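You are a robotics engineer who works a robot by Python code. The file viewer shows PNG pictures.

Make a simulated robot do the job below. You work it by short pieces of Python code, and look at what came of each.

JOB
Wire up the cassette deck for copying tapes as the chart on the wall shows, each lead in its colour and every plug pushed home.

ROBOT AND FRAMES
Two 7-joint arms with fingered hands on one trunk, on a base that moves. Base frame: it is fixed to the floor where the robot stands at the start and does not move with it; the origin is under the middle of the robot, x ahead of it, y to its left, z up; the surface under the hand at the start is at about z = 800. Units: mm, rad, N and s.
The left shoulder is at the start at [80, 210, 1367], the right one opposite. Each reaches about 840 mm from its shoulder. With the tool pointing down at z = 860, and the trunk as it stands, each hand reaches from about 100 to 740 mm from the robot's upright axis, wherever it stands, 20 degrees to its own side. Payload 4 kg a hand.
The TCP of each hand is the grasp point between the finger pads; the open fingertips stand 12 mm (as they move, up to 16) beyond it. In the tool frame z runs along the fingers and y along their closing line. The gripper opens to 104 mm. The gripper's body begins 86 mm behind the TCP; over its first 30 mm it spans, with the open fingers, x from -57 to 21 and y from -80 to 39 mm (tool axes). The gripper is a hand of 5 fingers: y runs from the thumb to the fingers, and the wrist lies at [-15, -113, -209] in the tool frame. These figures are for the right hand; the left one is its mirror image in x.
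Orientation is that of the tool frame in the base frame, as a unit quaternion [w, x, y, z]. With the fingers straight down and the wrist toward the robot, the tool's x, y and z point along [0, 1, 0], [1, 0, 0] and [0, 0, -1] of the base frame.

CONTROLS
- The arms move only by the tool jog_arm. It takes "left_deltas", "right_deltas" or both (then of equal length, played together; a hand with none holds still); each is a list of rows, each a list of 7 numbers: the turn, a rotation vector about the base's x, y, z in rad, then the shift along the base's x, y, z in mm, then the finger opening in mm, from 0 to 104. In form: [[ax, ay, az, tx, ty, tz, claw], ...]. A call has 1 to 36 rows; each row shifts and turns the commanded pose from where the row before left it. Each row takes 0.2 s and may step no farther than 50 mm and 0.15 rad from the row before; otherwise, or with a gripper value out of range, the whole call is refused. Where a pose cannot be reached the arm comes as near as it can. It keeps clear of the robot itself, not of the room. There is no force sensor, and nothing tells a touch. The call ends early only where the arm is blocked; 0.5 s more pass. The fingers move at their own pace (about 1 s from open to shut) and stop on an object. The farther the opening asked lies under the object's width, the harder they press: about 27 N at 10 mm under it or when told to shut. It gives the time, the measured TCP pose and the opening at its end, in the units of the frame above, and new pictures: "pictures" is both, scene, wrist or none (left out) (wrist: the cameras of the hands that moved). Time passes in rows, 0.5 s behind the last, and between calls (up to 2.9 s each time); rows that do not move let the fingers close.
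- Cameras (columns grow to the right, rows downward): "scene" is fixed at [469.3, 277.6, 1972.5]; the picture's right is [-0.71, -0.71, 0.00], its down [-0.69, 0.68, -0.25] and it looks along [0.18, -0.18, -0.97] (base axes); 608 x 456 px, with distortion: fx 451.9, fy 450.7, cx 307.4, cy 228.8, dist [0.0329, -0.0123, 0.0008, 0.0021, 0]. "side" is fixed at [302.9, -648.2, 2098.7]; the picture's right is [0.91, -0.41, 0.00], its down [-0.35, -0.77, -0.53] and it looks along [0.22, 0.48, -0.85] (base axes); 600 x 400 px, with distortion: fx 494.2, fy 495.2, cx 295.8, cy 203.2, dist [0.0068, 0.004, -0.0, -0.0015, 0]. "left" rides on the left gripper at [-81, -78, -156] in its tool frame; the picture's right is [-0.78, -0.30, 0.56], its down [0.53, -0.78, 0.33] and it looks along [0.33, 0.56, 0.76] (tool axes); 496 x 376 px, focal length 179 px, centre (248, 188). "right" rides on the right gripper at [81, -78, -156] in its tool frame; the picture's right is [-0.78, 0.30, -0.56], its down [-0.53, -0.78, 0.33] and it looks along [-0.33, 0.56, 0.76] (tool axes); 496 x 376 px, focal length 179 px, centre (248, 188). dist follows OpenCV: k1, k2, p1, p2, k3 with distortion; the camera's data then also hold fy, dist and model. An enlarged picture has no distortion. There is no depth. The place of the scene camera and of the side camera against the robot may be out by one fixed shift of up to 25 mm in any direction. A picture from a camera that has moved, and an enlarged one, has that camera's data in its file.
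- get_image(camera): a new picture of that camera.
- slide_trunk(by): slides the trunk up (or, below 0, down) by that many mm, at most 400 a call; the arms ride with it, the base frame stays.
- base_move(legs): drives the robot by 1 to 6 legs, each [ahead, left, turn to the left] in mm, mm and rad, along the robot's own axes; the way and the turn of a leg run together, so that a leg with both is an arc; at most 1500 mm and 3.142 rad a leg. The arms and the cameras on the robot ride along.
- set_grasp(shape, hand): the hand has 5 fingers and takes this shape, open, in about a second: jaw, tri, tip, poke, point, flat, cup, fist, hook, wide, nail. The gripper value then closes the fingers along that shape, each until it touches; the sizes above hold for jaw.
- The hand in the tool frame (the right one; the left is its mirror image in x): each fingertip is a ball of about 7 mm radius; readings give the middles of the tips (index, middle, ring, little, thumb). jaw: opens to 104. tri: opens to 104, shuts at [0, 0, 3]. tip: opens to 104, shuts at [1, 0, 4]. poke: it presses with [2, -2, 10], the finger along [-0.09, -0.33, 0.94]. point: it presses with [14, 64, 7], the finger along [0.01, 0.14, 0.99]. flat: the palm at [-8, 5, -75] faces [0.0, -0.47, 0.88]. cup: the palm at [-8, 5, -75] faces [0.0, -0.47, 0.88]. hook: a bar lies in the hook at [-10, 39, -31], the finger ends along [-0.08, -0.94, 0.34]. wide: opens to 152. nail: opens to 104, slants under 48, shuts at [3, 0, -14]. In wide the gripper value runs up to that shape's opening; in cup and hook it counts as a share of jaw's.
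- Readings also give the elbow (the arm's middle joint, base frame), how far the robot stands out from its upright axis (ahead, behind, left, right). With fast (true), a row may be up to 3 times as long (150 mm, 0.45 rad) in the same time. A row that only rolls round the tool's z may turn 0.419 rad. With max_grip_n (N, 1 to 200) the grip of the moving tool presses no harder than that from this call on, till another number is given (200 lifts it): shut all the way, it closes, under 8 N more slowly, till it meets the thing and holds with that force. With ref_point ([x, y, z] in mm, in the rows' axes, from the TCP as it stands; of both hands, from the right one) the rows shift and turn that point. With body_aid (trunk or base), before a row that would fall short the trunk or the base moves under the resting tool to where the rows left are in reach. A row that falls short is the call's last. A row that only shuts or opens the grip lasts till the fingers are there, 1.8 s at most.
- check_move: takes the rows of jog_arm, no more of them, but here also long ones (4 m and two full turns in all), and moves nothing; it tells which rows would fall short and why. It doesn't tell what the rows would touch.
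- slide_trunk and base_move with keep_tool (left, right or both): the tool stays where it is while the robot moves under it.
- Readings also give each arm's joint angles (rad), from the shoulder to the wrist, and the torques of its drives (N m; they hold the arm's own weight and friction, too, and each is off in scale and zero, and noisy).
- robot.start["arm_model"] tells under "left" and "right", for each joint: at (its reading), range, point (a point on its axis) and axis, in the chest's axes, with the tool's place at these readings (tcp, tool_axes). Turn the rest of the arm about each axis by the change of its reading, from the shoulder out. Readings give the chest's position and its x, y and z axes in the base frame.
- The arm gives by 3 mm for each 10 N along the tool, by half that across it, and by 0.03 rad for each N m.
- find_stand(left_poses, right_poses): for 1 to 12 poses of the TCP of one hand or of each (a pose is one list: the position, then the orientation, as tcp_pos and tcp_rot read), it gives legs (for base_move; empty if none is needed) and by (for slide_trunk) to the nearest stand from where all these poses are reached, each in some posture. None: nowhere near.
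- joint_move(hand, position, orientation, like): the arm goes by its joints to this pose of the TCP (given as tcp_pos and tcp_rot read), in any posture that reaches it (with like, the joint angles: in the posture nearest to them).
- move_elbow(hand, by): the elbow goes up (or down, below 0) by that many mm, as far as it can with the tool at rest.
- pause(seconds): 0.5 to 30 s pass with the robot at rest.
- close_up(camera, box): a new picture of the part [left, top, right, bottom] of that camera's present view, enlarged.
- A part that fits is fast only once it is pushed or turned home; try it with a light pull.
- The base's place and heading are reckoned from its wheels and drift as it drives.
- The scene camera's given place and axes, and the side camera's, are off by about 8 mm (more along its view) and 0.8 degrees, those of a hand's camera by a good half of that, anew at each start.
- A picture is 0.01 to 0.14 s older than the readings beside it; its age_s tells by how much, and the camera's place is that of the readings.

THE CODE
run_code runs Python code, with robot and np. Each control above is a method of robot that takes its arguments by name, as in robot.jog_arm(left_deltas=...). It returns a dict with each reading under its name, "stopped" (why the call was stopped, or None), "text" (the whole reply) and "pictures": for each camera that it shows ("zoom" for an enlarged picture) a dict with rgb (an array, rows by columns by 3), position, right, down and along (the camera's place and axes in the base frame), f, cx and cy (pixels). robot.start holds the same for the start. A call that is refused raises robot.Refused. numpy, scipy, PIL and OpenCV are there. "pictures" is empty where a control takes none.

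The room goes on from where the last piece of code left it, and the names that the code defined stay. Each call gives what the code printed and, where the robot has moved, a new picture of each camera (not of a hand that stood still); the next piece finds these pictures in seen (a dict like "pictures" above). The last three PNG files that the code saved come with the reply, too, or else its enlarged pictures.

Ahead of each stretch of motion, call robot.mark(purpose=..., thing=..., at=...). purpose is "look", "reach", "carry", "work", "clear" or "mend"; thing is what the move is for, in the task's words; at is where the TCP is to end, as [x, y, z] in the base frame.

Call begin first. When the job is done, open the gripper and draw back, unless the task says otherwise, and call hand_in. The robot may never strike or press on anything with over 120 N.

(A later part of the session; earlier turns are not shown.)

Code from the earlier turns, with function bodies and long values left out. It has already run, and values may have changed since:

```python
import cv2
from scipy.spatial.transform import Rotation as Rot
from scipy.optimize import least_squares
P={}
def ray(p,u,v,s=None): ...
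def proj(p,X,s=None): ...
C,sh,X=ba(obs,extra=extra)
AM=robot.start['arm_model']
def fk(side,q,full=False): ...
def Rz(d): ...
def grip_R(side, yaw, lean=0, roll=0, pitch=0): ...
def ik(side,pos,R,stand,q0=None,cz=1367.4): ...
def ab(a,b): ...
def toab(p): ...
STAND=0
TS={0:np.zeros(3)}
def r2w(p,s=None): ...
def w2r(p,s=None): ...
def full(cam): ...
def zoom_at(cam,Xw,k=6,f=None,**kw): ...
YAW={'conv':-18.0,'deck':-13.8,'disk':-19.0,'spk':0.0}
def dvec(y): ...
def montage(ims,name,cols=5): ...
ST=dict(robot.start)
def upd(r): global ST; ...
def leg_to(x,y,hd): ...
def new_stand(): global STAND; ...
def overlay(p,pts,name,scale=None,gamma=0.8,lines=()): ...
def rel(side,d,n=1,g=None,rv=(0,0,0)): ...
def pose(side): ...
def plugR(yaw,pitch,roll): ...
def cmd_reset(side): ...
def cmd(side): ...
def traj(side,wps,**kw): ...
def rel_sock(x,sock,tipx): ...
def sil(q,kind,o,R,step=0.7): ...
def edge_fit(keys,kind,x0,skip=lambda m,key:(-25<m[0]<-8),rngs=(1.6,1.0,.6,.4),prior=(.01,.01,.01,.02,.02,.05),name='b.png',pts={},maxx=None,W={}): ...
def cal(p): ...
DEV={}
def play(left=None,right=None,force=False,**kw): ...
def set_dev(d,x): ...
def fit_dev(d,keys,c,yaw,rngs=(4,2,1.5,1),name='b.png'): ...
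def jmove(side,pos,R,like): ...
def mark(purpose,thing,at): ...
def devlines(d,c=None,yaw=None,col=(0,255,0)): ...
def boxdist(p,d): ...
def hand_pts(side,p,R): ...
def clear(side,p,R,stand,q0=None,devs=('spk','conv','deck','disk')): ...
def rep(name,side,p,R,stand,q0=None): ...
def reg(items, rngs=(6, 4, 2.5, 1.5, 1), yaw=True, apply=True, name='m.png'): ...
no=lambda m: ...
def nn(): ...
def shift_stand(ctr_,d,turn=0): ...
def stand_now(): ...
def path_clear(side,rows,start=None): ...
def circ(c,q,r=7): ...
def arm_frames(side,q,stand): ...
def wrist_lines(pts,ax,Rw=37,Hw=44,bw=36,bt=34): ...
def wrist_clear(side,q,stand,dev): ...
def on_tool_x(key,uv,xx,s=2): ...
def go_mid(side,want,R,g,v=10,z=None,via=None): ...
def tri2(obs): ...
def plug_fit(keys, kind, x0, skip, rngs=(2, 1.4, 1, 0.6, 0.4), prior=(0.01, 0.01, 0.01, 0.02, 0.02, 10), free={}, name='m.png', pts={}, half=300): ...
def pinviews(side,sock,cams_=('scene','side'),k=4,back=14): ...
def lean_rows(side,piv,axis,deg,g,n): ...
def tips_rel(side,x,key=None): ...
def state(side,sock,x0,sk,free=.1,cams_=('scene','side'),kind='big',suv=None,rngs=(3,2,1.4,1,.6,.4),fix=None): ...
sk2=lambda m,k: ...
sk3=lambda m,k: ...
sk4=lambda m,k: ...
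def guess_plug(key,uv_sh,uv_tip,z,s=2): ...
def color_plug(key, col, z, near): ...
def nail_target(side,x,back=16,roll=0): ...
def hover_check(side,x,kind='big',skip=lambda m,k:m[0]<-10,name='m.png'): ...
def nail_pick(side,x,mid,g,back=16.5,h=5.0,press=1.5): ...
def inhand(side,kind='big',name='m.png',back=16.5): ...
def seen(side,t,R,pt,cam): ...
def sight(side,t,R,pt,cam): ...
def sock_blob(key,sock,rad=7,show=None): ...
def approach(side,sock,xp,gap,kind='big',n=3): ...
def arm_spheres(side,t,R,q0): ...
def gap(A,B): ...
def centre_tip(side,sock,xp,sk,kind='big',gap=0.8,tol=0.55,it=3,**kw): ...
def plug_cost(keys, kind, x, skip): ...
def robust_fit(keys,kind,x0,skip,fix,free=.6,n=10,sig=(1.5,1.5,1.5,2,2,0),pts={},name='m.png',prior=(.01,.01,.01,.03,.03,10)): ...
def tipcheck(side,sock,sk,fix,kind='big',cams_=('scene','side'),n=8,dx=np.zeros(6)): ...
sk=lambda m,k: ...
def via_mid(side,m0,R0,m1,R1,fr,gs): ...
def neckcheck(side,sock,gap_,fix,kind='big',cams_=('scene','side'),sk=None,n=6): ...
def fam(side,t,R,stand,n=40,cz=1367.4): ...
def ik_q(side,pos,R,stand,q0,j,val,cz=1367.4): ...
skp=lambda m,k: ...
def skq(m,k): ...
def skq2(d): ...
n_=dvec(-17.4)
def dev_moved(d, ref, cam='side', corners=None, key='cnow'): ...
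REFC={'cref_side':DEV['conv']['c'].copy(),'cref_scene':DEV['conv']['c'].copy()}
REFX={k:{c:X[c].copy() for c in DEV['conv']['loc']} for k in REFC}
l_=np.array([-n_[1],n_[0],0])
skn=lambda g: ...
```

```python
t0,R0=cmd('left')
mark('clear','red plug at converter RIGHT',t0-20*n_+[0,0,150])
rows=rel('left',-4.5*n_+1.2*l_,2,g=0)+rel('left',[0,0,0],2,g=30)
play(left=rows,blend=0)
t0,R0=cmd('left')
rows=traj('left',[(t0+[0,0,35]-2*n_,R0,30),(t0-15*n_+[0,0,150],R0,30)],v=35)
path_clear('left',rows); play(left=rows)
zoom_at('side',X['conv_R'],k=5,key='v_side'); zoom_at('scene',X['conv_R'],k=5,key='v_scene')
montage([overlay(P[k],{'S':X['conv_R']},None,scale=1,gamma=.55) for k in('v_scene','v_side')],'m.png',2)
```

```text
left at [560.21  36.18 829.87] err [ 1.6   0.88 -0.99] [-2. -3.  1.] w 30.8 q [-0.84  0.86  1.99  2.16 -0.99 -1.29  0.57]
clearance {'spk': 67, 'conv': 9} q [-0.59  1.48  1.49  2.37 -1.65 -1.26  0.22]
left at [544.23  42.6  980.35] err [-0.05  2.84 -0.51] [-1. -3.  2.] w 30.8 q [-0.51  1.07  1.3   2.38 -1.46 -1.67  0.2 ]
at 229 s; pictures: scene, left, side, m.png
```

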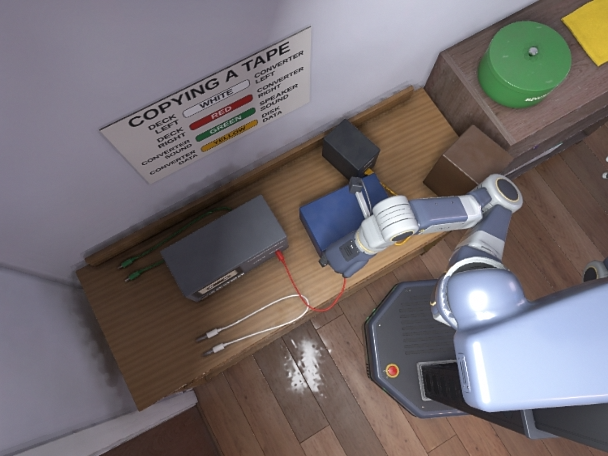

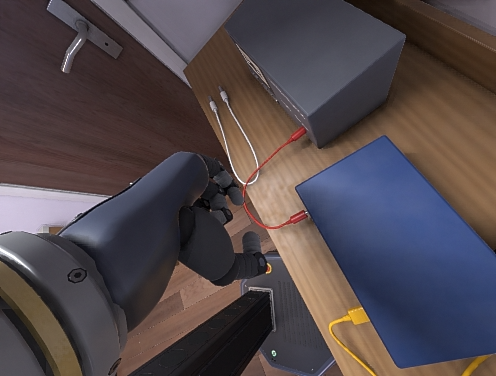

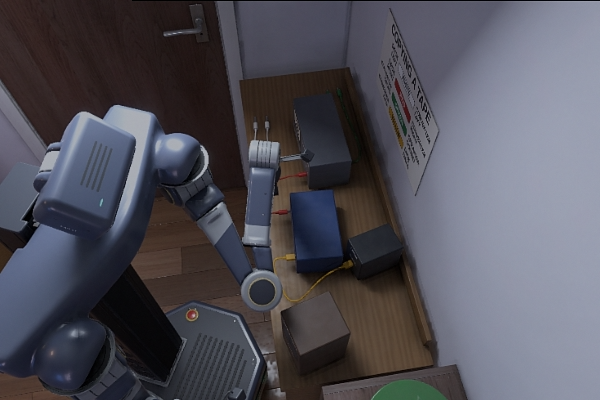

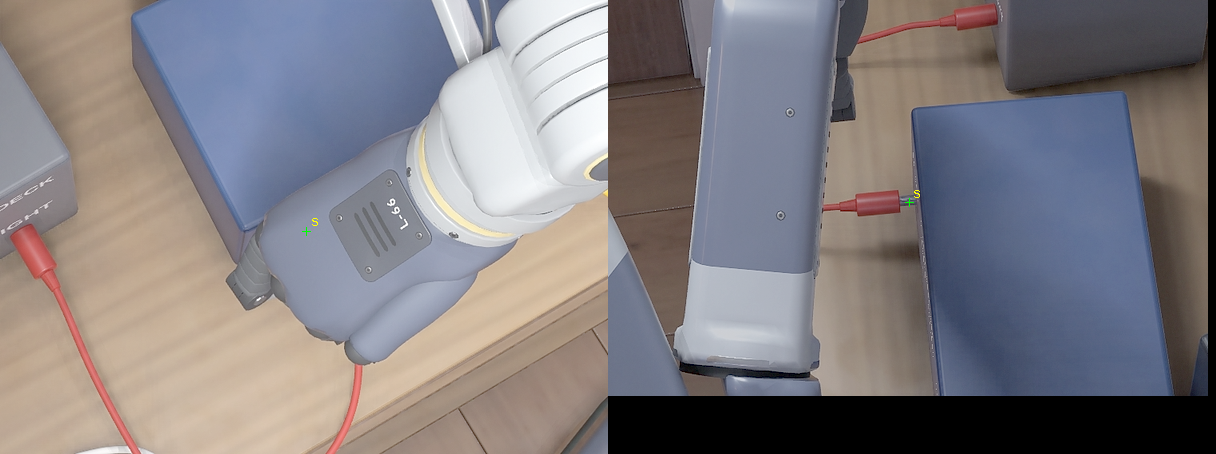

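```python
print('elbow',toab(r2w(ST['left_elbow'])),ST['left_elbow'],ST['stands out'])
gw=np.array([630,390,807.])
zoom_at('scene',gw,k=6,key='ws'); zoom_at('side',gw,k=6,key='wd')
WP=[]
for s in([620,418],[657,406]):
    x=edge_fit(['ws','wd'],'big',np.r_[s,807.8,70,0,0],skip=lambda m,k:m[0]<-26,prior=(.01,.01,.5,.01,1,3),name=None,rngs=(6,4,3,2,1,.6)); WP.append(x); print(toab(x[:3]))
ims=[]
for k in('ws','wd'):
    im=overlay(P[k],{},None,scale=1.5,gamma=.6)
    for x in WP:
        for a in sil(cal(P[k]),'big',x[:3],plugR(*x[3:]),2)[0][:,3:5]: cv2.circle(im,tuple(np.round(((a+.5)*1.5-.5)*16).astype(int)),10,(0,255,0),-1,cv2.LINE_AA,4)
    ims.append(im)
zoom_at('scene',[580,280,805],k=2.5,key='ws2'); ims.append(overlay(P['ws2'],{},None,scale=1.5,gamma=.6))
montage(ims,'m.png',2)
```

```text
elbow [ 441.02 -141.1 ] [390.1, -252.1, 1054.2] [438.0, 270.0, 453.0, 346.0]
  ws 184 med|e| 0.07;  wd 145 med|e| 0.02;
fit [623.27 421.48 805.94  70.82   0.05  -0.  ]
[497.89 564.11]
  ws 182 med|e| 0.07;  wd 147 med|e| 0.02;
fit [661.04 408.33 806.08  70.7    0.    -0.  ]
[537.75 560.84]
at 229 s; pictures: m.png
```

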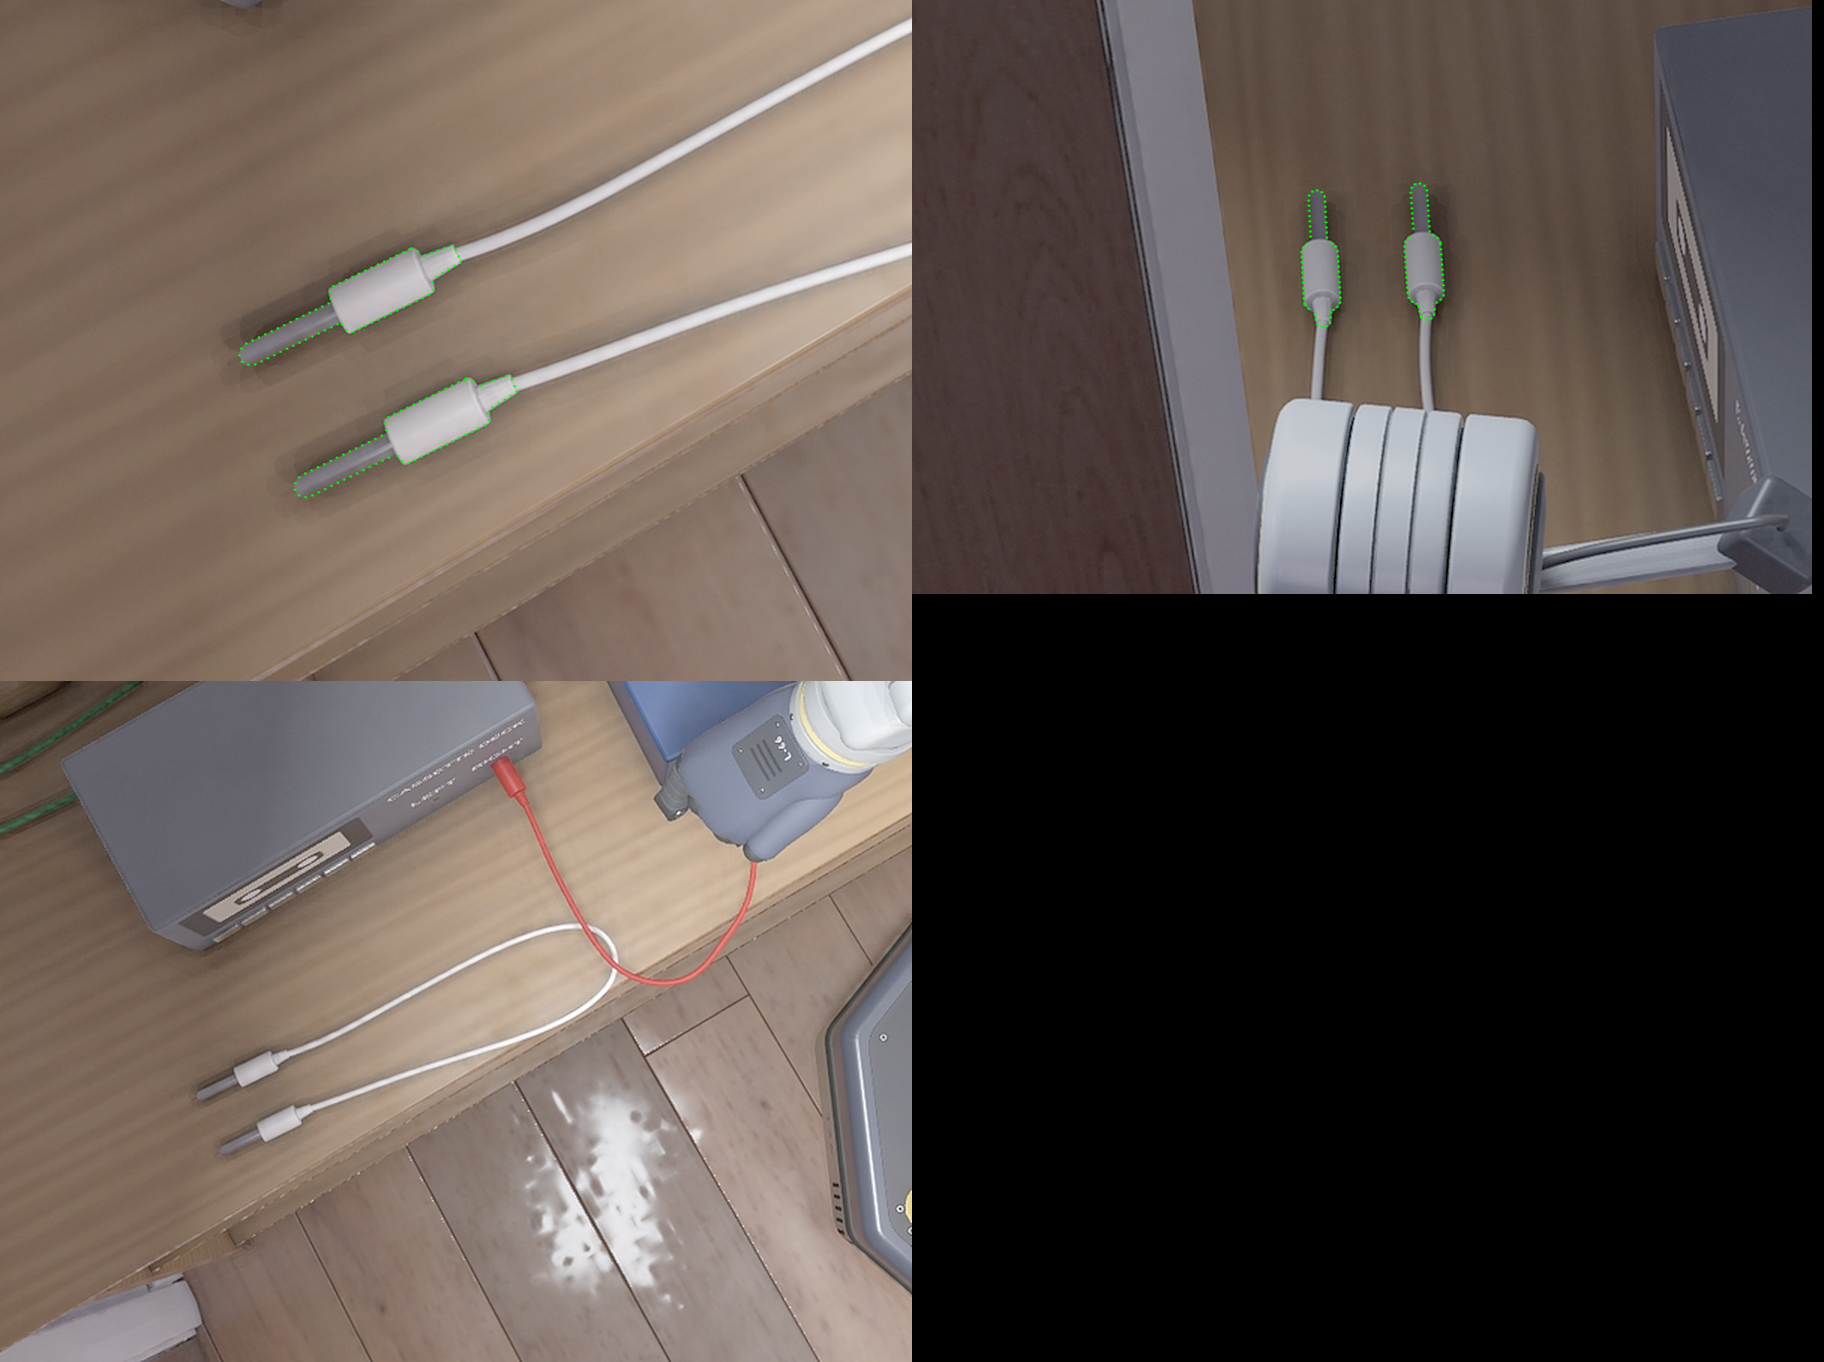

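```python
YC=-18.9
def pushR(side,yaw,lean,roll=0): return grip_R(side,yaw,lean,roll)
PO={'pickB':nail_target('right',WP[1]),'pickF':nail_target('right',WP[0]),
 'convL':(X['conv_L']-45*dvec(YC)+[0,0,-10],grip_R('right',YC,0,10)),
 'convL2':(X['conv_L']-22*dvec(YC)+[0,0,-10],grip_R('right',YC,0,10)),
 'deckL':(X['deck_L']-48*dvec(-13.6)+[0,0,-10],grip_R('right',-13.6,0,5)),
 'deckL2':(X['deck_L']-18*dvec(-13.6)+[0,0,-10],grip_R('right',-13.6,0,5)),
 'pushR':(X['conv_R']-35*dvec(YC),grip_R('right',YC,40)),'pushL':(X['conv_L']-35*dvec(YC),grip_R('right',YC,40))}
rgR=np.array(AM['right']['range'])
def evalstand(a,b,hd,cz,poses=PO,side='right',q0=(.3,.3,.3,1.6,0,-.8,0),verbose=False):
    s=[*ab(a,b)[:2],hd]; worst=9; rg=np.array(AM[side]['range']); q=np.array(q0,float); dmin=1e9
    for k,(t,R) in poses.items():
        q,e,el,wr=ik(side,t,R,s,q0=q0,cz=cz); m=np.minimum(q-rg[:,0],rg[:,1]-q).min()-e/10
        pts=[el+(wr-el)*u for u in(0,.25,.5,.75,1)]; loc=[Rz(-hd)@(p-[s[0],s[1],0]) for p in pts]
        d=min(np.hypot(l[0],l[1]) for l in loc); dmin=min(dmin,d); worst=min(worst,m)
        if verbose: print(k,q.round(2),'e %.1f'%e,'el',loc[0].round(),'wr',loc[-1].round())
    return worst,dmin
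res=[]
for a in(80,140):
  for b in(220,290,360):
    for hd in(-14.5,0,12):
      for cz in(1260,1367):
        w,d=evalstand(a,b,hd,cz); res.append((w,d,a,b,hd,cz))
for r_ in sorted(res,key=lambda r:-min(r[0],.6)-min(r[1],230)/300)[:14]: print(np.round(r_,2))
```

```text
[   0.42   84.93   80.    360.      0.   1260.  ]
[   0.38   90.14   80.    360.    -14.5  1260.  ]
[   0.39   81.06   80.    360.      0.   1367.  ]
[   0.33   98.63  140.    360.    -14.5  1367.  ]
[   0.45   55.5    80.    220.     12.   1260.  ]
[   0.31   92.77  140.    360.    -14.5  1260.  ]
[   0.37   73.18   80.    290.      0.   1260.  ]
[   0.29   91.57  140.    360.     12.   1260.  ]
[   0.38   60.06   80.    360.     12.   1367.  ]
[   0.27   78.46  140.    360.      0.   1367.  ]
[   0.17  103.27  140.    360.      0.   1260.  ]
[   0.26   75.8   140.    290.     12.   1260.  ]
[   0.27   69.33  140.    290.    -14.5  1260.  ]
[   0.26   67.05   80.    290.     12.   1367.  ]
at 229 s; pictures: none, as the robot has not moved
```

```python
def ik2(side,pos,R,stand,q0,cz):
    Rb=Rz(stand[2]); o=np.array([stand[0],stand[1],cz])+Rb@np.array([3.2,0,0]); pc=Rb.T@(np.array(pos)-o); Rc=Rb.T@R; rg=np.array(AM[side]['range']); q0=np.array(q0,float)
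    def f(q):
        p,Rr,pts,ax=fk(side,q,True); el,wr=pts[3],pts[5]; dd=[np.hypot(*(el+(wr-el)*u)[:2]) for u in(0,.5)]
        return np.r_[(p-pc),200*Rot.from_matrix(Rr@Rc.T).as_rotvec(),0.05*(q-q0),((q-rg.mean(1))/(rg[:,1]-rg[:,0])*2)**5*2,[max(0,230-d)*.02 for d in dd]]
    s=least_squares(f,np.clip(q0,rg[:,0]+.02,rg[:,1]-.02),bounds=(rg[:,0],rg[:,1]),max_nfev=50); p,Rr,pts,ax=fk(side,s.x,True)
    return s.x,np.linalg.norm(s.fun[:6]),Rb@pts[3]+o,Rb@pts[5]+o
def evalstand(a,b,hd,cz,poses=PO,side='right',q0=None,verbose=False):
    s=[*ab(a,b)[:2],hd]; worst=9; rg=np.array(AM[side]['range']); dmin=1e9; q0=ST[side+'_joint angles'] if q0 is None else q0
    for k,(t,R) in poses.items():
        q,e,el,wr=ik2(side,t,R,s,q0,cz); m=np.minimum(q-rg[:,0],rg[:,1]-q).min()-e/10
        loc=[Rz(-hd)@(el+(wr-el)*u-[s[0],s[1],0]) for u in(0,.25,.5,.75,1)]
        d=min(np.hypot(l[0],l[1]) for l in loc); dmin=min(dmin,d); worst=min(worst,m)
        if verbose: print(k,q.round(2),'e %.1f'%e,'el',loc[0].round(),'wr',loc[-1].round())
    return worst,dmin
print(ST['right_joint angles'],rgR.T)
evalstand(140,300,-14.5,1367,verbose=True); print(); evalstand(120,340,0,1367,verbose=True); print(); evalstand(80,340,-14.5,1300,verbose=True)
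```

```text
[0.499, 0.237, -0.278, 2.354, 0.002, -1.923, 0.393] [[-1.87 -1.15 -2.57  0.03 -2.86 -2.01 -3.  ]
 [ 1.87  2.16  2.57  2.57  2.86  2.01  3.  ]]
pickB [-1.12  0.93 -1.54  0.03  0.69 -0.87  1.78] e 6.7 el [ 203.   -2. 1188.] wr [ 280.  228. 1010.]
pickF [-1.17  0.92 -1.6   0.09  0.73 -0.95  1.86] e 0.5 el [ 193.    3. 1187.] wr [ 242.  239. 1008.]
convL [-0.45  0.06  0.07  1.41 -0.42 -1.68  2.03] e 0.0 el [  79. -209. 1067.] wr [ 357.  -97. 1057.]
convL2 [-0.39  0.13  0.04  1.34 -0.43 -1.67  2.  ] e 0.0 el [  98. -202. 1067.] wr [ 380.  -98. 1057.]
deckL [-0.72  0.87 -0.53  0.28  0.09 -1.57  2.51] e 0.0 el [ 253.  -74. 1162.] wr [ 425.  145. 1049.]
deckL2 [-0.76  1.    0.26  0.03 -0.66 -1.42  2.45] e 4.9 el [ 251.  -39. 1189.] wr [ 450.  141. 1052.]
pushR [ 0.24 -0.04 -1.1   1.27 -0.91 -1.56  2.92] e 0.1 el [  55. -222. 1068.] wr [242.   1. 991.]
pushL [-0.26 -0.16 -0.42  1.37 -0.99 -1.42  2.84] e 0.0 el [  18. -235. 1074.] wr [240. -49. 991.]

pickB [-0.59  0.57 -0.74  0.69 -0.29 -1.16  1.7 ] e 0.0 el [ 213. -138. 1107.] wr [ 342.  115. 1008.]
pickF [-0.66  0.52 -0.71  0.76 -0.33 -1.23  1.74] e 0.0 el [ 196. -137. 1100.] wr [ 304.  128. 1007.]
convL [-0.43 -0.11  0.44  1.55 -0.4  -1.61  1.9 ] e 0.0 el [  31. -223. 1071.] wr [ 331. -227. 1057.]
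convL2 [-0.64 -0.03  0.71  1.49 -0.43 -1.59  1.85] e 0.0 el [  53. -214. 1068.] wr [ 353. -234. 1057.]
deckL [-0.67  0.53  0.36  0.83 -0.63 -1.68  2.23] e 0.0 el [ 182. -121. 1099.] wr [ 457.   -9. 1049.]
deckL2 [-0.71  0.66  0.69  0.69 -0.9  -1.56  2.16] e 0.0 el [ 203.  -87. 1122.] wr [ 486.  -16. 1049.]
pushR [-0.08 -0.27 -0.34  1.45 -1.02 -1.39  2.86] e 0.0 el [ -16. -224. 1083.] wr [ 244. -104.  991.]
pushL [-0.06 -0.37 -0.17  1.51 -1.05 -1.23  2.79] e 0.0 el [ -45. -221. 1094.] wr [ 229. -152.  991.]

pickB [-0.83  0.78 -0.55  0.56 -0.28 -1.12  1.46] e 0.0 el [ 222.  -70. 1075.] wr [ 342.  197. 1008.]
pickF [-0.82  0.72 -0.69  0.7  -0.22 -1.23  1.54] e 0.0 el [ 217.  -83. 1065.] wr [ 302.  200. 1007.]
convL [-0.5   0.24  0.35  1.45 -0.55 -1.77  1.72] e 0.0 el [ 124. -178. 1005.] wr [ 417. -137. 1057.]
convL2 [-0.52  0.32  0.44  1.36 -0.6  -1.73  1.68] e 0.0 el [ 144. -164. 1010.] wr [ 440. -138. 1057.]
deckL [-0.65  0.86 -0.06  0.5  -0.39 -1.72  2.24] e 0.1 el [ 253.  -81. 1090.] wr [ 485.  105. 1049.]
deckL2 [-0.63  1.03  0.02  0.2  -0.46 -1.58  2.26] e 0.1 el [ 280.  -64. 1129.] wr [ 515.  106. 1049.]
pushR [ 0.78 -0.02 -1.41  1.48 -0.94 -1.51  2.6 ] e 0.0 el [  59. -216. 1000.] wr [302. -39. 991.]
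pushL [-0.11 -0.11 -0.34  1.56 -0.96 -1.37  2.5 ] e 0.0 el [  30. -222. 1004.] wr [300. -89. 991.]
at 229 s; pictures: none, as the robot has not moved
```

```python
q=cal(P['p_side']) if 'p_side' in P else None
for uv in((165,33),(198,31)):
    a,d=ray(q,*uv,1)
    for bb in(720,785):
        s=(bb-toab(a)[1])/(toab(a+d)[1]-toab(a)[1]); p=a+s*d; print(uv,toab(p).round(),p[2].round())
sn=stand_now(); Rb=Rz(sn[2])
for loc,lean in(((160,270,1000),0),((170,270,960),15),((200,265,1000),20)):
    Rl=Rot.from_euler('y',-lean,degrees=True).as_matrix()@np.array([[0,1,0],[1,0,0],[0,0,-1.]]).T
    t=np.r_[sn[0],sn[1],0]+Rb@np.array(loc,float)
    q_,e,el,wr=ik2('left',t,Rb@Rl,sn,[.5,.24,.27,2.3,0,-1.5,-.3],1367.4); print(loc,q_.round(2),round(e,1),(Rb.T@(el-[sn[0],sn[1],0])).round(),(Rb.T@(wr-[sn[0],sn[1],0])).round())
print(AM['left']['at'],AM['right']['at'])
```

```text
(165, 33) [506. 720.] -236.0
(165, 33) [509. 785.] -354.0
(198, 31) [536. 720.] -242.0
(198, 31) [540. 785.] -360.0
(160, 270, 1000) [ 0.44 -1.15  0.52  2.41  1.04 -0.94 -1.03] 0.1 [-169.   82. 1259.] [  47.  285. 1209.]
(170, 270, 960) [ 1.79 -0.68  0.25  2.12  0.99 -1.83 -1.94] 0.0 [ 131.   12. 1148.] [   6.  285. 1133.]
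(200, 265, 1000) [ 1.79 -0.74  0.21  2.23  1.08 -1.85 -1.85] 0.0 [ 132.    0. 1159.] [  22.  280. 1158.]
[-0.07016, 0.38258, -0.00593, 2.25252, -0.04782, -1.98898, 0.04224] [0.47892, 0.59586, -0.66741, 1.79018, 0.22323, -1.61583, 0.30508]
at 229 s; pictures: none, as the robot has not moved
```

```python
q=cal(full('side'))
for uv in((165,33),(198,31)):
    a,d=ray(q,*uv,1)
    for bb in(720,785):
        s=(bb-toab(a)[1])/(toab(a+d)[1]-toab(a)[1]); p=a+s*d; print(uv,toab(p).round(),p[2].round())
for qq in([0,-.5,0,2.0,0,-1.0,0],[0,-.7,0,2.0,0,-.8,0],[0,-.6,0,1.7,0,-.6,0],[0,-.3,0,1.2,0,-.5,0],[-.07,.38,0,2.25,0,-1.99,0],[0,-.8,0,2.2,0,-1.1,0]):
    p,Rr,pts,ax=fk('left',np.array(qq,float),True); o=np.array([3,0,1367]); print(qq,'tcp',(p+o).round(),'z',Rr[:,2].round(2),'y',Rr[:,1].round(2),'el',(pts[3]+o).round(),'wr',(pts[5]+o).round())
```

```text
(165, 33) [259. 720.] 1094.0
(165, 33) [249. 785.] 1043.0
(198, 31) [359. 720.] 1088.0
(198, 31) [354. 785.] 1037.0
[0, -0.5, 0, 2.0, 0, -1.0, 0] tcp [302. 195. 889.] z [-0.14 -0.   -0.99] y [ 0.99  0.   -0.14] el [ -81.  210. 1113.] wr [ 220.  210. 1113.]
[0, -0.7, 0, 2.0, 0, -0.8, 0] tcp [249. 195. 867.] z [-0.14 -0.   -0.99] y [ 0.99  0.   -0.14] el [-128.  210. 1150.] wr [ 166.  210. 1090.]
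[0, -0.6, 0, 1.7, 0, -0.6, 0] tcp [254. 195. 790.] z [-0.14 -0.   -0.99] y [ 0.99  0.   -0.14] el [-105.  210. 1131.] wr [ 171.  210. 1013.]
[0, -0.3, 0, 1.2, 0, -0.5, 0] tcp [280. 195. 686.] z [-0.24 -0.   -0.97] y [ 0.97  0.   -0.24] el [ -27.  210. 1086.] wr [221. 210. 916.]
[-0.07, 0.38, 0, 2.25, 0, -1.99, 0] tcp [ 413.  172. 1143.] z [-0.  0. -1.] y [ 1.   -0.07 -0.  ] el [ 173.  204. 1081.] wr [ 301.  195. 1353.]
[0, -0.8, 0, 2.2, 0, -1.1, 0] tcp [187. 195. 906.] z [-0.34 -0.   -0.94] y [ 0.94  0.   -0.34] el [-149.  210. 1172.] wr [ 150.  210. 1142.]
at 229 s; pictures: none, as the robot has not moved
```

```python
def fkw(side,q,stand=None,cz=None):
    stand=stand or stand_now(); Rb=Rz(stand[2]); o=np.array([stand[0],stand[1],cz or ST['chest position'][2]])+Rb@[3.2,0,0]
    p,Rr,pts,ax=fk(side,np.array(q,float),True); return Rb@p+o,Rb@Rr,Rb@pts[3]+o,Rb@pts[5]+o
qa=np.array(ST['left_joint angles']); qT=np.array([.1,-1.0,0,2.15,0,-.9,0])
for u in np.linspace(0,1,9):
    t,R,el,wr=fkw('left',qa+(qT-qa)*u,cz=1367); print(toab(t).round(),t[2].round(),'el',toab(el).round(),el[2].round(),'wr',toab(wr).round(),wr[2].round())
```

```text
[515. 178.] 1147.0 el [ 441. -142.] 1220.0 wr [492. 111.] 1375.0
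[560. 233.] 1179.0 el [428. -93.] 1156.0 wr [502. 104.] 1371.0
[604. 255.] 1204.0 el [399. -36.] 1107.0 wr [510.  94.] 1354.0
[641. 246.] 1201.0 el [354.  23.] 1076.0 wr [514.  85.] 1323.0
[660. 219.] 1160.0 el [298.  77.] 1067.0 wr [509.  80.] 1281.0
[645. 183.] 1084.0 el [234. 122.] 1078.0 wr [489.  78.] 1231.0
[585. 146.] 995.0 el [170. 154.] 1110.0 wr [452.  80.] 1182.0
[479. 105.] 919.0 el [111. 172.] 1159.0 wr [397.  81.] 1142.0
[344.  54.] 881.0 el [ 62. 176.] 1221.0 wr [327.  77.] 1118.0
at 229 s; pictures: none, as the robot has not moved
```

```python
qT=np.array([.1,-.97,0,2.35,0,-1.15,0])
mark('clear','left hand, tucked for the drive',fkw('left',qT,cz=1367)[0])
r=upd(robot.slide_trunk(by=165)); CZ=ST['chest position'][2]; ik.__defaults__=(None,CZ); cmd_reset('left'); cmd_reset('right')
t,R,el,wr=fkw('left',qT); print(toab(t),t[2])
jmove('left',t,R,qT)
print(ST['stands out'], ST['robot x, y, heading'], stand_now())
```

```text
[359.13  48.71] 938.1678937564275
left at [360.94 -40.96 938.89] q [ 0.09 -0.97  0.01  2.35  0.01 -1.14  0.  ] None
[437.0, 270.0, 280.0, 347.0] [121.5, -105.2, -0.722] [np.float64(121.60481771230388), np.float64(-102.78323801414676), np.float64(-40.80192337311844)]
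at 236 s; pictures: scene, right, left, side
```

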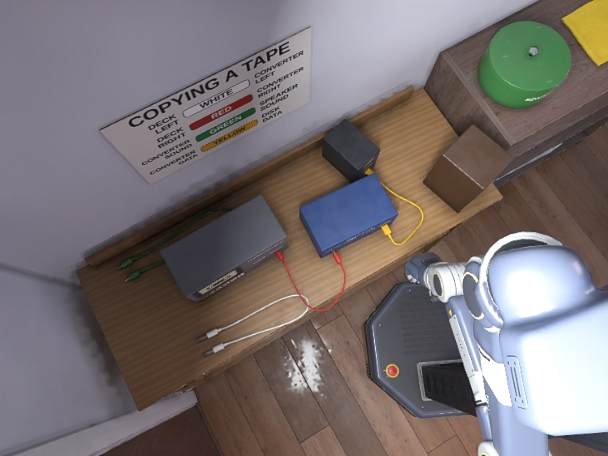

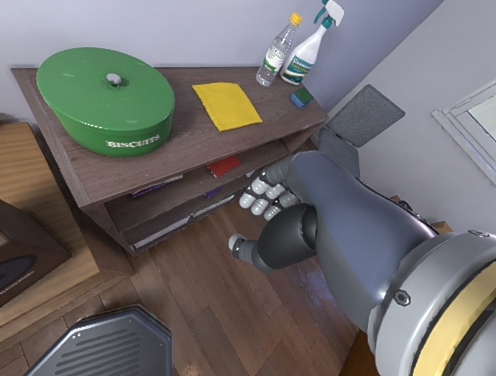

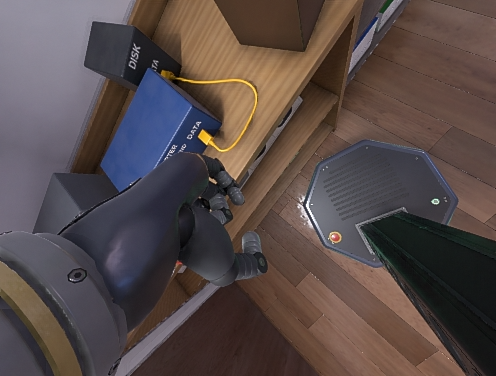

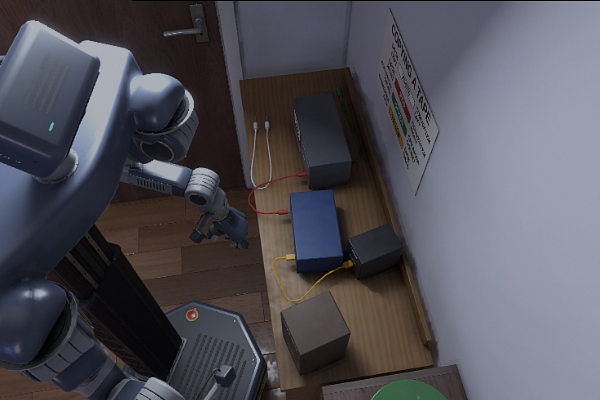

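```python
zoom_at('side',DEV['conv']['c'],k=3,key='cs'); zoom_at('scene',DEV['conv']['c'],k=3,key='cc')
old={k:X[k].copy() for k in DEV['conv']['loc']}
xc=fit_dev('conv',['cs','cc'],DEV['conv']['c']+[2.5,-.8,0],-18.9,name=None); set_dev('conv',xc)
print({k:(Rz(17.4)@(X[k]-old[k])).round(1) for k in('conv_tBL','conv_tBR','conv_R','conv_L','conv_S')})
ims=[]
for s in('conv_L','conv_S','deck_L'):
    zoom_at('scene',X[s],k=6,key='sk'); p=sock_blob('sk',s,show=ims); print(s,X[s],p,Rz(-YAW[s.split('_')[0]])@(p-X[s]))
zoom_at('side',X['conv_R'],k=6,key='rs'); zoom_at('scene',X['conv_R'],k=6,key='rc')
xR2=edge_fit(['rs','rc'],'big',np.r_[X['conv_R']-10*dvec(YAW['conv']),YAW['conv'],0,0],skip=lambda m,k:m[0]>7,prior=(.01,.01,.01,.05,.05,3),name=None); rel_sock(xR2,'conv_R',0)
montage(ims+[overlay(P[k],{'L':X['conv_L'],'S':X['conv_S'],'R':X['conv_R']},None,gamma=.6,scale=1,lines=devlines('conv')) for k in('cs','cc','rc')],'m.png',3)
```

```text
cs 510 med|e| 0.29;  cc 528 med|e| 0.10;
fit [623.07 -64.11 845.67 -18.85   0.     0.  ]
{'conv_tBL': array([ 7.4, -2.8,  0. ]), 'conv_tBR': array([ 1.8, -2.8,  0. ]), 'conv_R': array([6.6, 0.4, 0. ]), 'conv_L': array([5.3, 0.4, 0. ]), 'conv_S': array([4. , 0.5, 0. ])}
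conv_L [570.07 -19.67 840.8 ] [568.47 -17.66 840.8 ] [-2.16  1.38  0.  ]
conv_S [553.85 -67.09 840.82] [552.31 -65.13 840.82] [-2.09  1.36  0.  ]
deck_L [697.4  182.64 840.78] [697.41 182.62 840.78] [ 0.01 -0.01  0.  ]
  rs 139 med|e| 0.03;  rc 140 med|e| 0.06;
fit [575.17  32.68 840.56 -18.1    0.4    0.  ]
tip vs socket (along,left,up) [-12.06   1.07  -0.26] yaw err 0.8 pitch 0.4 roll 0.0
at 236 s; pictures: m.png
```

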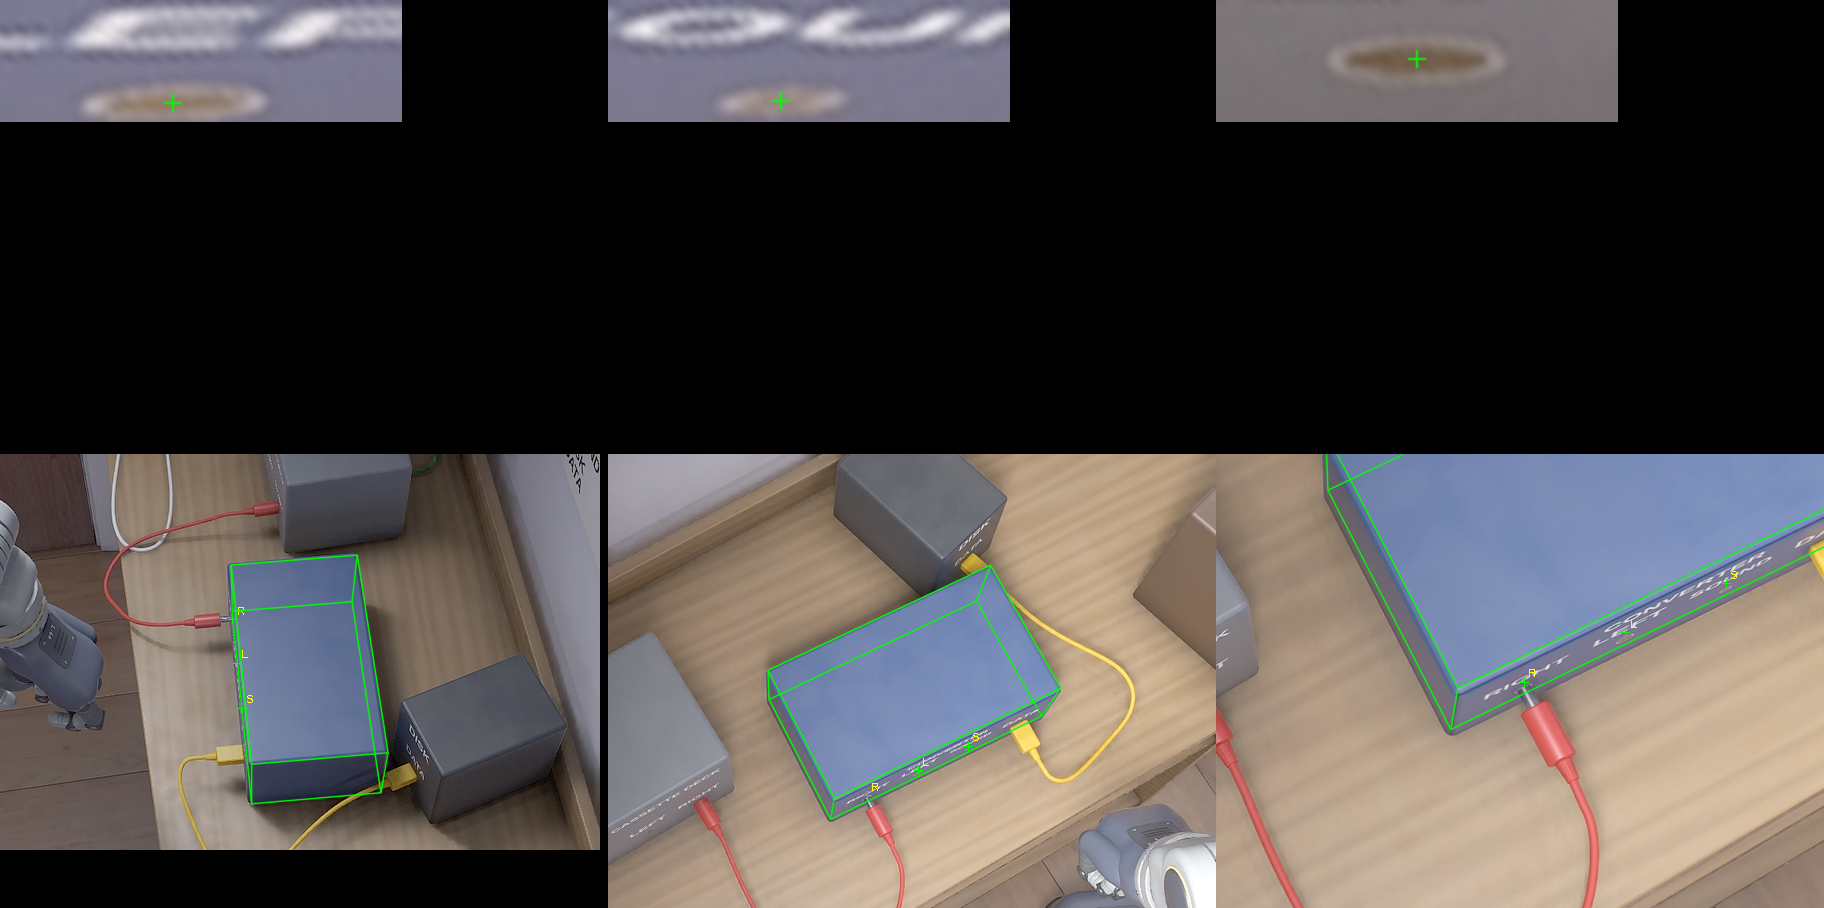

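```python
xc2=xc.copy(); xc2[:3]+=Rz(xc[3])@np.array([-2.12,1.37,0]); set_dev('conv',xc2); YC=YAW['conv']
for s in('conv_L','conv_S'):
    zoom_at('scene',X[s],k=6,key='sk'); p=sock_blob('sk',s); print(s,X[s],Rz(-YC)@(p-X[s])); X[s]=p
gg=np.array([925,430,806.]); zoom_at('scene',gg,k=6,key='gs'); zoom_at('side',gg,k=6,key='gd')
# two legs, so that the arc does not bulge toward the table
def legs_via(pts):
    keep=list(ST['robot x, y, heading']); out=[]
    for (a,b,hd) in pts:
        p=ab(a,b); out.append(leg_to(p[0],p[1],hd)); t=w2r([p[0],p[1],0]); ST['robot x, y, heading']=[t[0],t[1],np.radians(hd)-TS[STAND][2]]
    ST['robot x, y, heading']=keep; return out
L=legs_via([(118,136,-20),(120,340,0)]); print(L)
mark('reach','white plug for converter LEFT',PO['pickB'][0])
r=upd(robot.base_move(legs=L)); print(r['text'][:200]); new_stand(); cmd_reset('left'); cmd_reset('right'); print(stand_now(),toab(stand_now()[:2]+[0]) if isinstance(stand_now(),list) else '',ST['stands out'],pose('right')[0])
```

```text
conv_L [568.5  -17.68 840.8 ] [-0.1   0.04  0.  ]
conv_S [552.28 -65.11 840.82] [-0.11  0.1   0.  ]
[[-81.11856878343713, 191.28732452173622, 0.36306205360848176], [18.09119864201918, 204.24960611163948, 0.3490658503988659]]
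time_s: 240.0
left_tcp_pos: [340.2, 504.3, 937.4]
left_tcp_rot: [-0.136, 0.653, 0.729, -0.155]
left_gripper_width: 30.8
left_shape: nail
left_fingertips: [[-1.3, 23.2, -13.9], [8.7, -2.9, -47.3], [25.
[np.float64(196.7215860119689), np.float64(301.07798953835595), np.float64(1.25317878948398)] [115.07 340.74] [438.0, 270.0, 281.0, 345.0] [ 594.     42.11 1129.46]
at 240 s; pictures: scene, right, left, side, 1325_zoom.png, 1327_zoom.png, 1329_zoom.png
```

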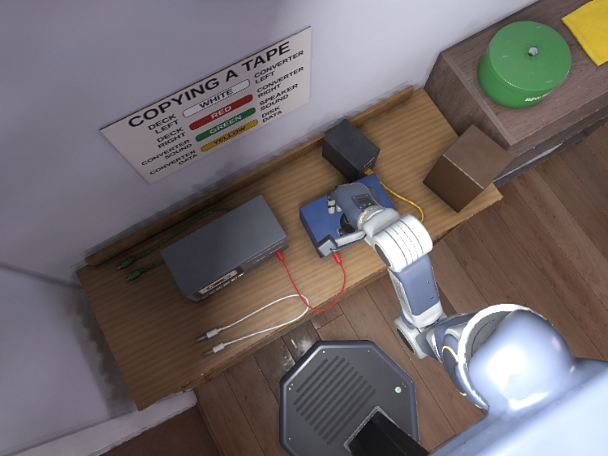

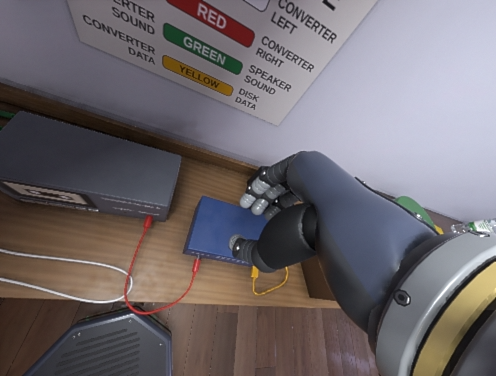

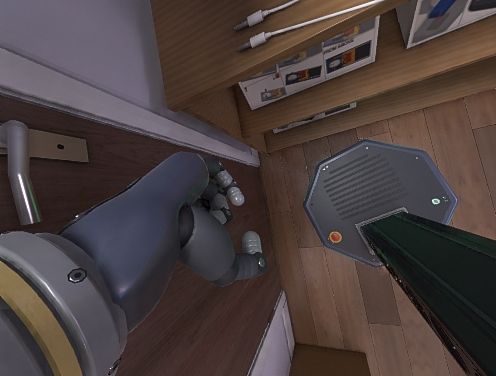

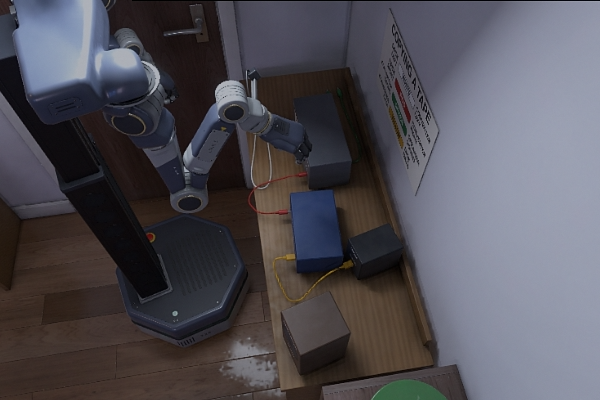

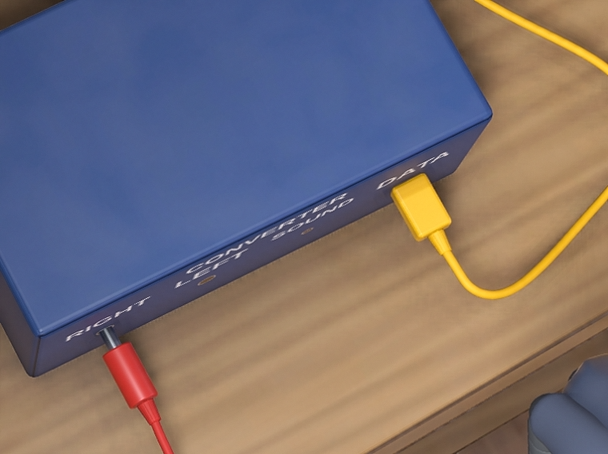

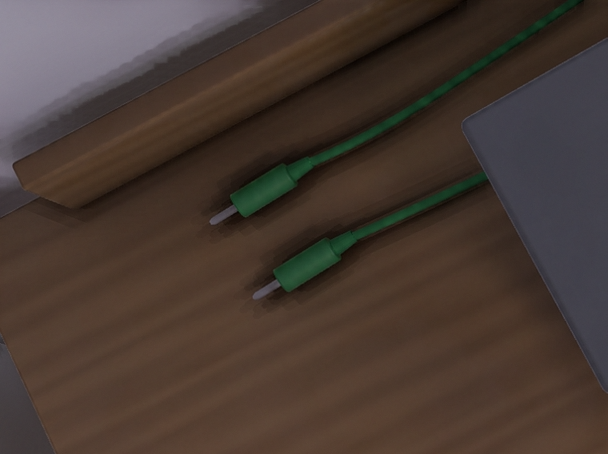

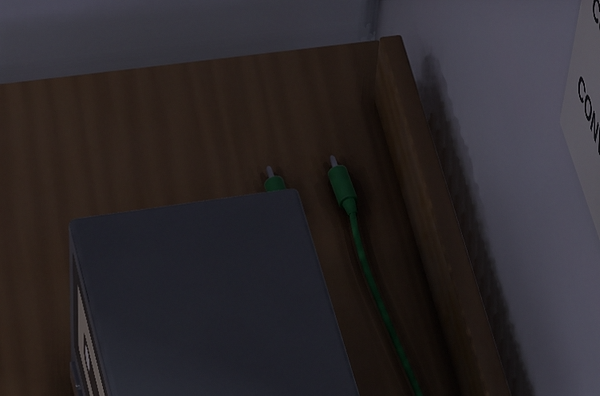

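```python
xR1=np.r_[X['deck_R']+.3*dvec(-13.6),-13.6,0,0]
zoom_at('left',(WP[0][:3]+WP[1][:3])/2,k=4,key='gl'); zoom_at('right',xR1[:3]-12*dvec(-13.6),k=5,key='gr1'); zoom_at('right',xR2[:3]-12*dvec(YC),k=5,key='gr2')
items=[('gl','big',WP[0],lambda m:m[0]<-26),('gl','big',WP[1],lambda m:m[0]<-26),('gr1','big',xR1,lambda m:m[0]>-1),('gr2','big',xR2,lambda m:m[0]>6)]
z=reg(items,rngs=(8,6,4,2.5,1.5,1),apply=False)
```

```text
reg shift [-3.89 -6.28  0.32] turn -0.43 med 0.09
at 240 s; pictures: m.png
```

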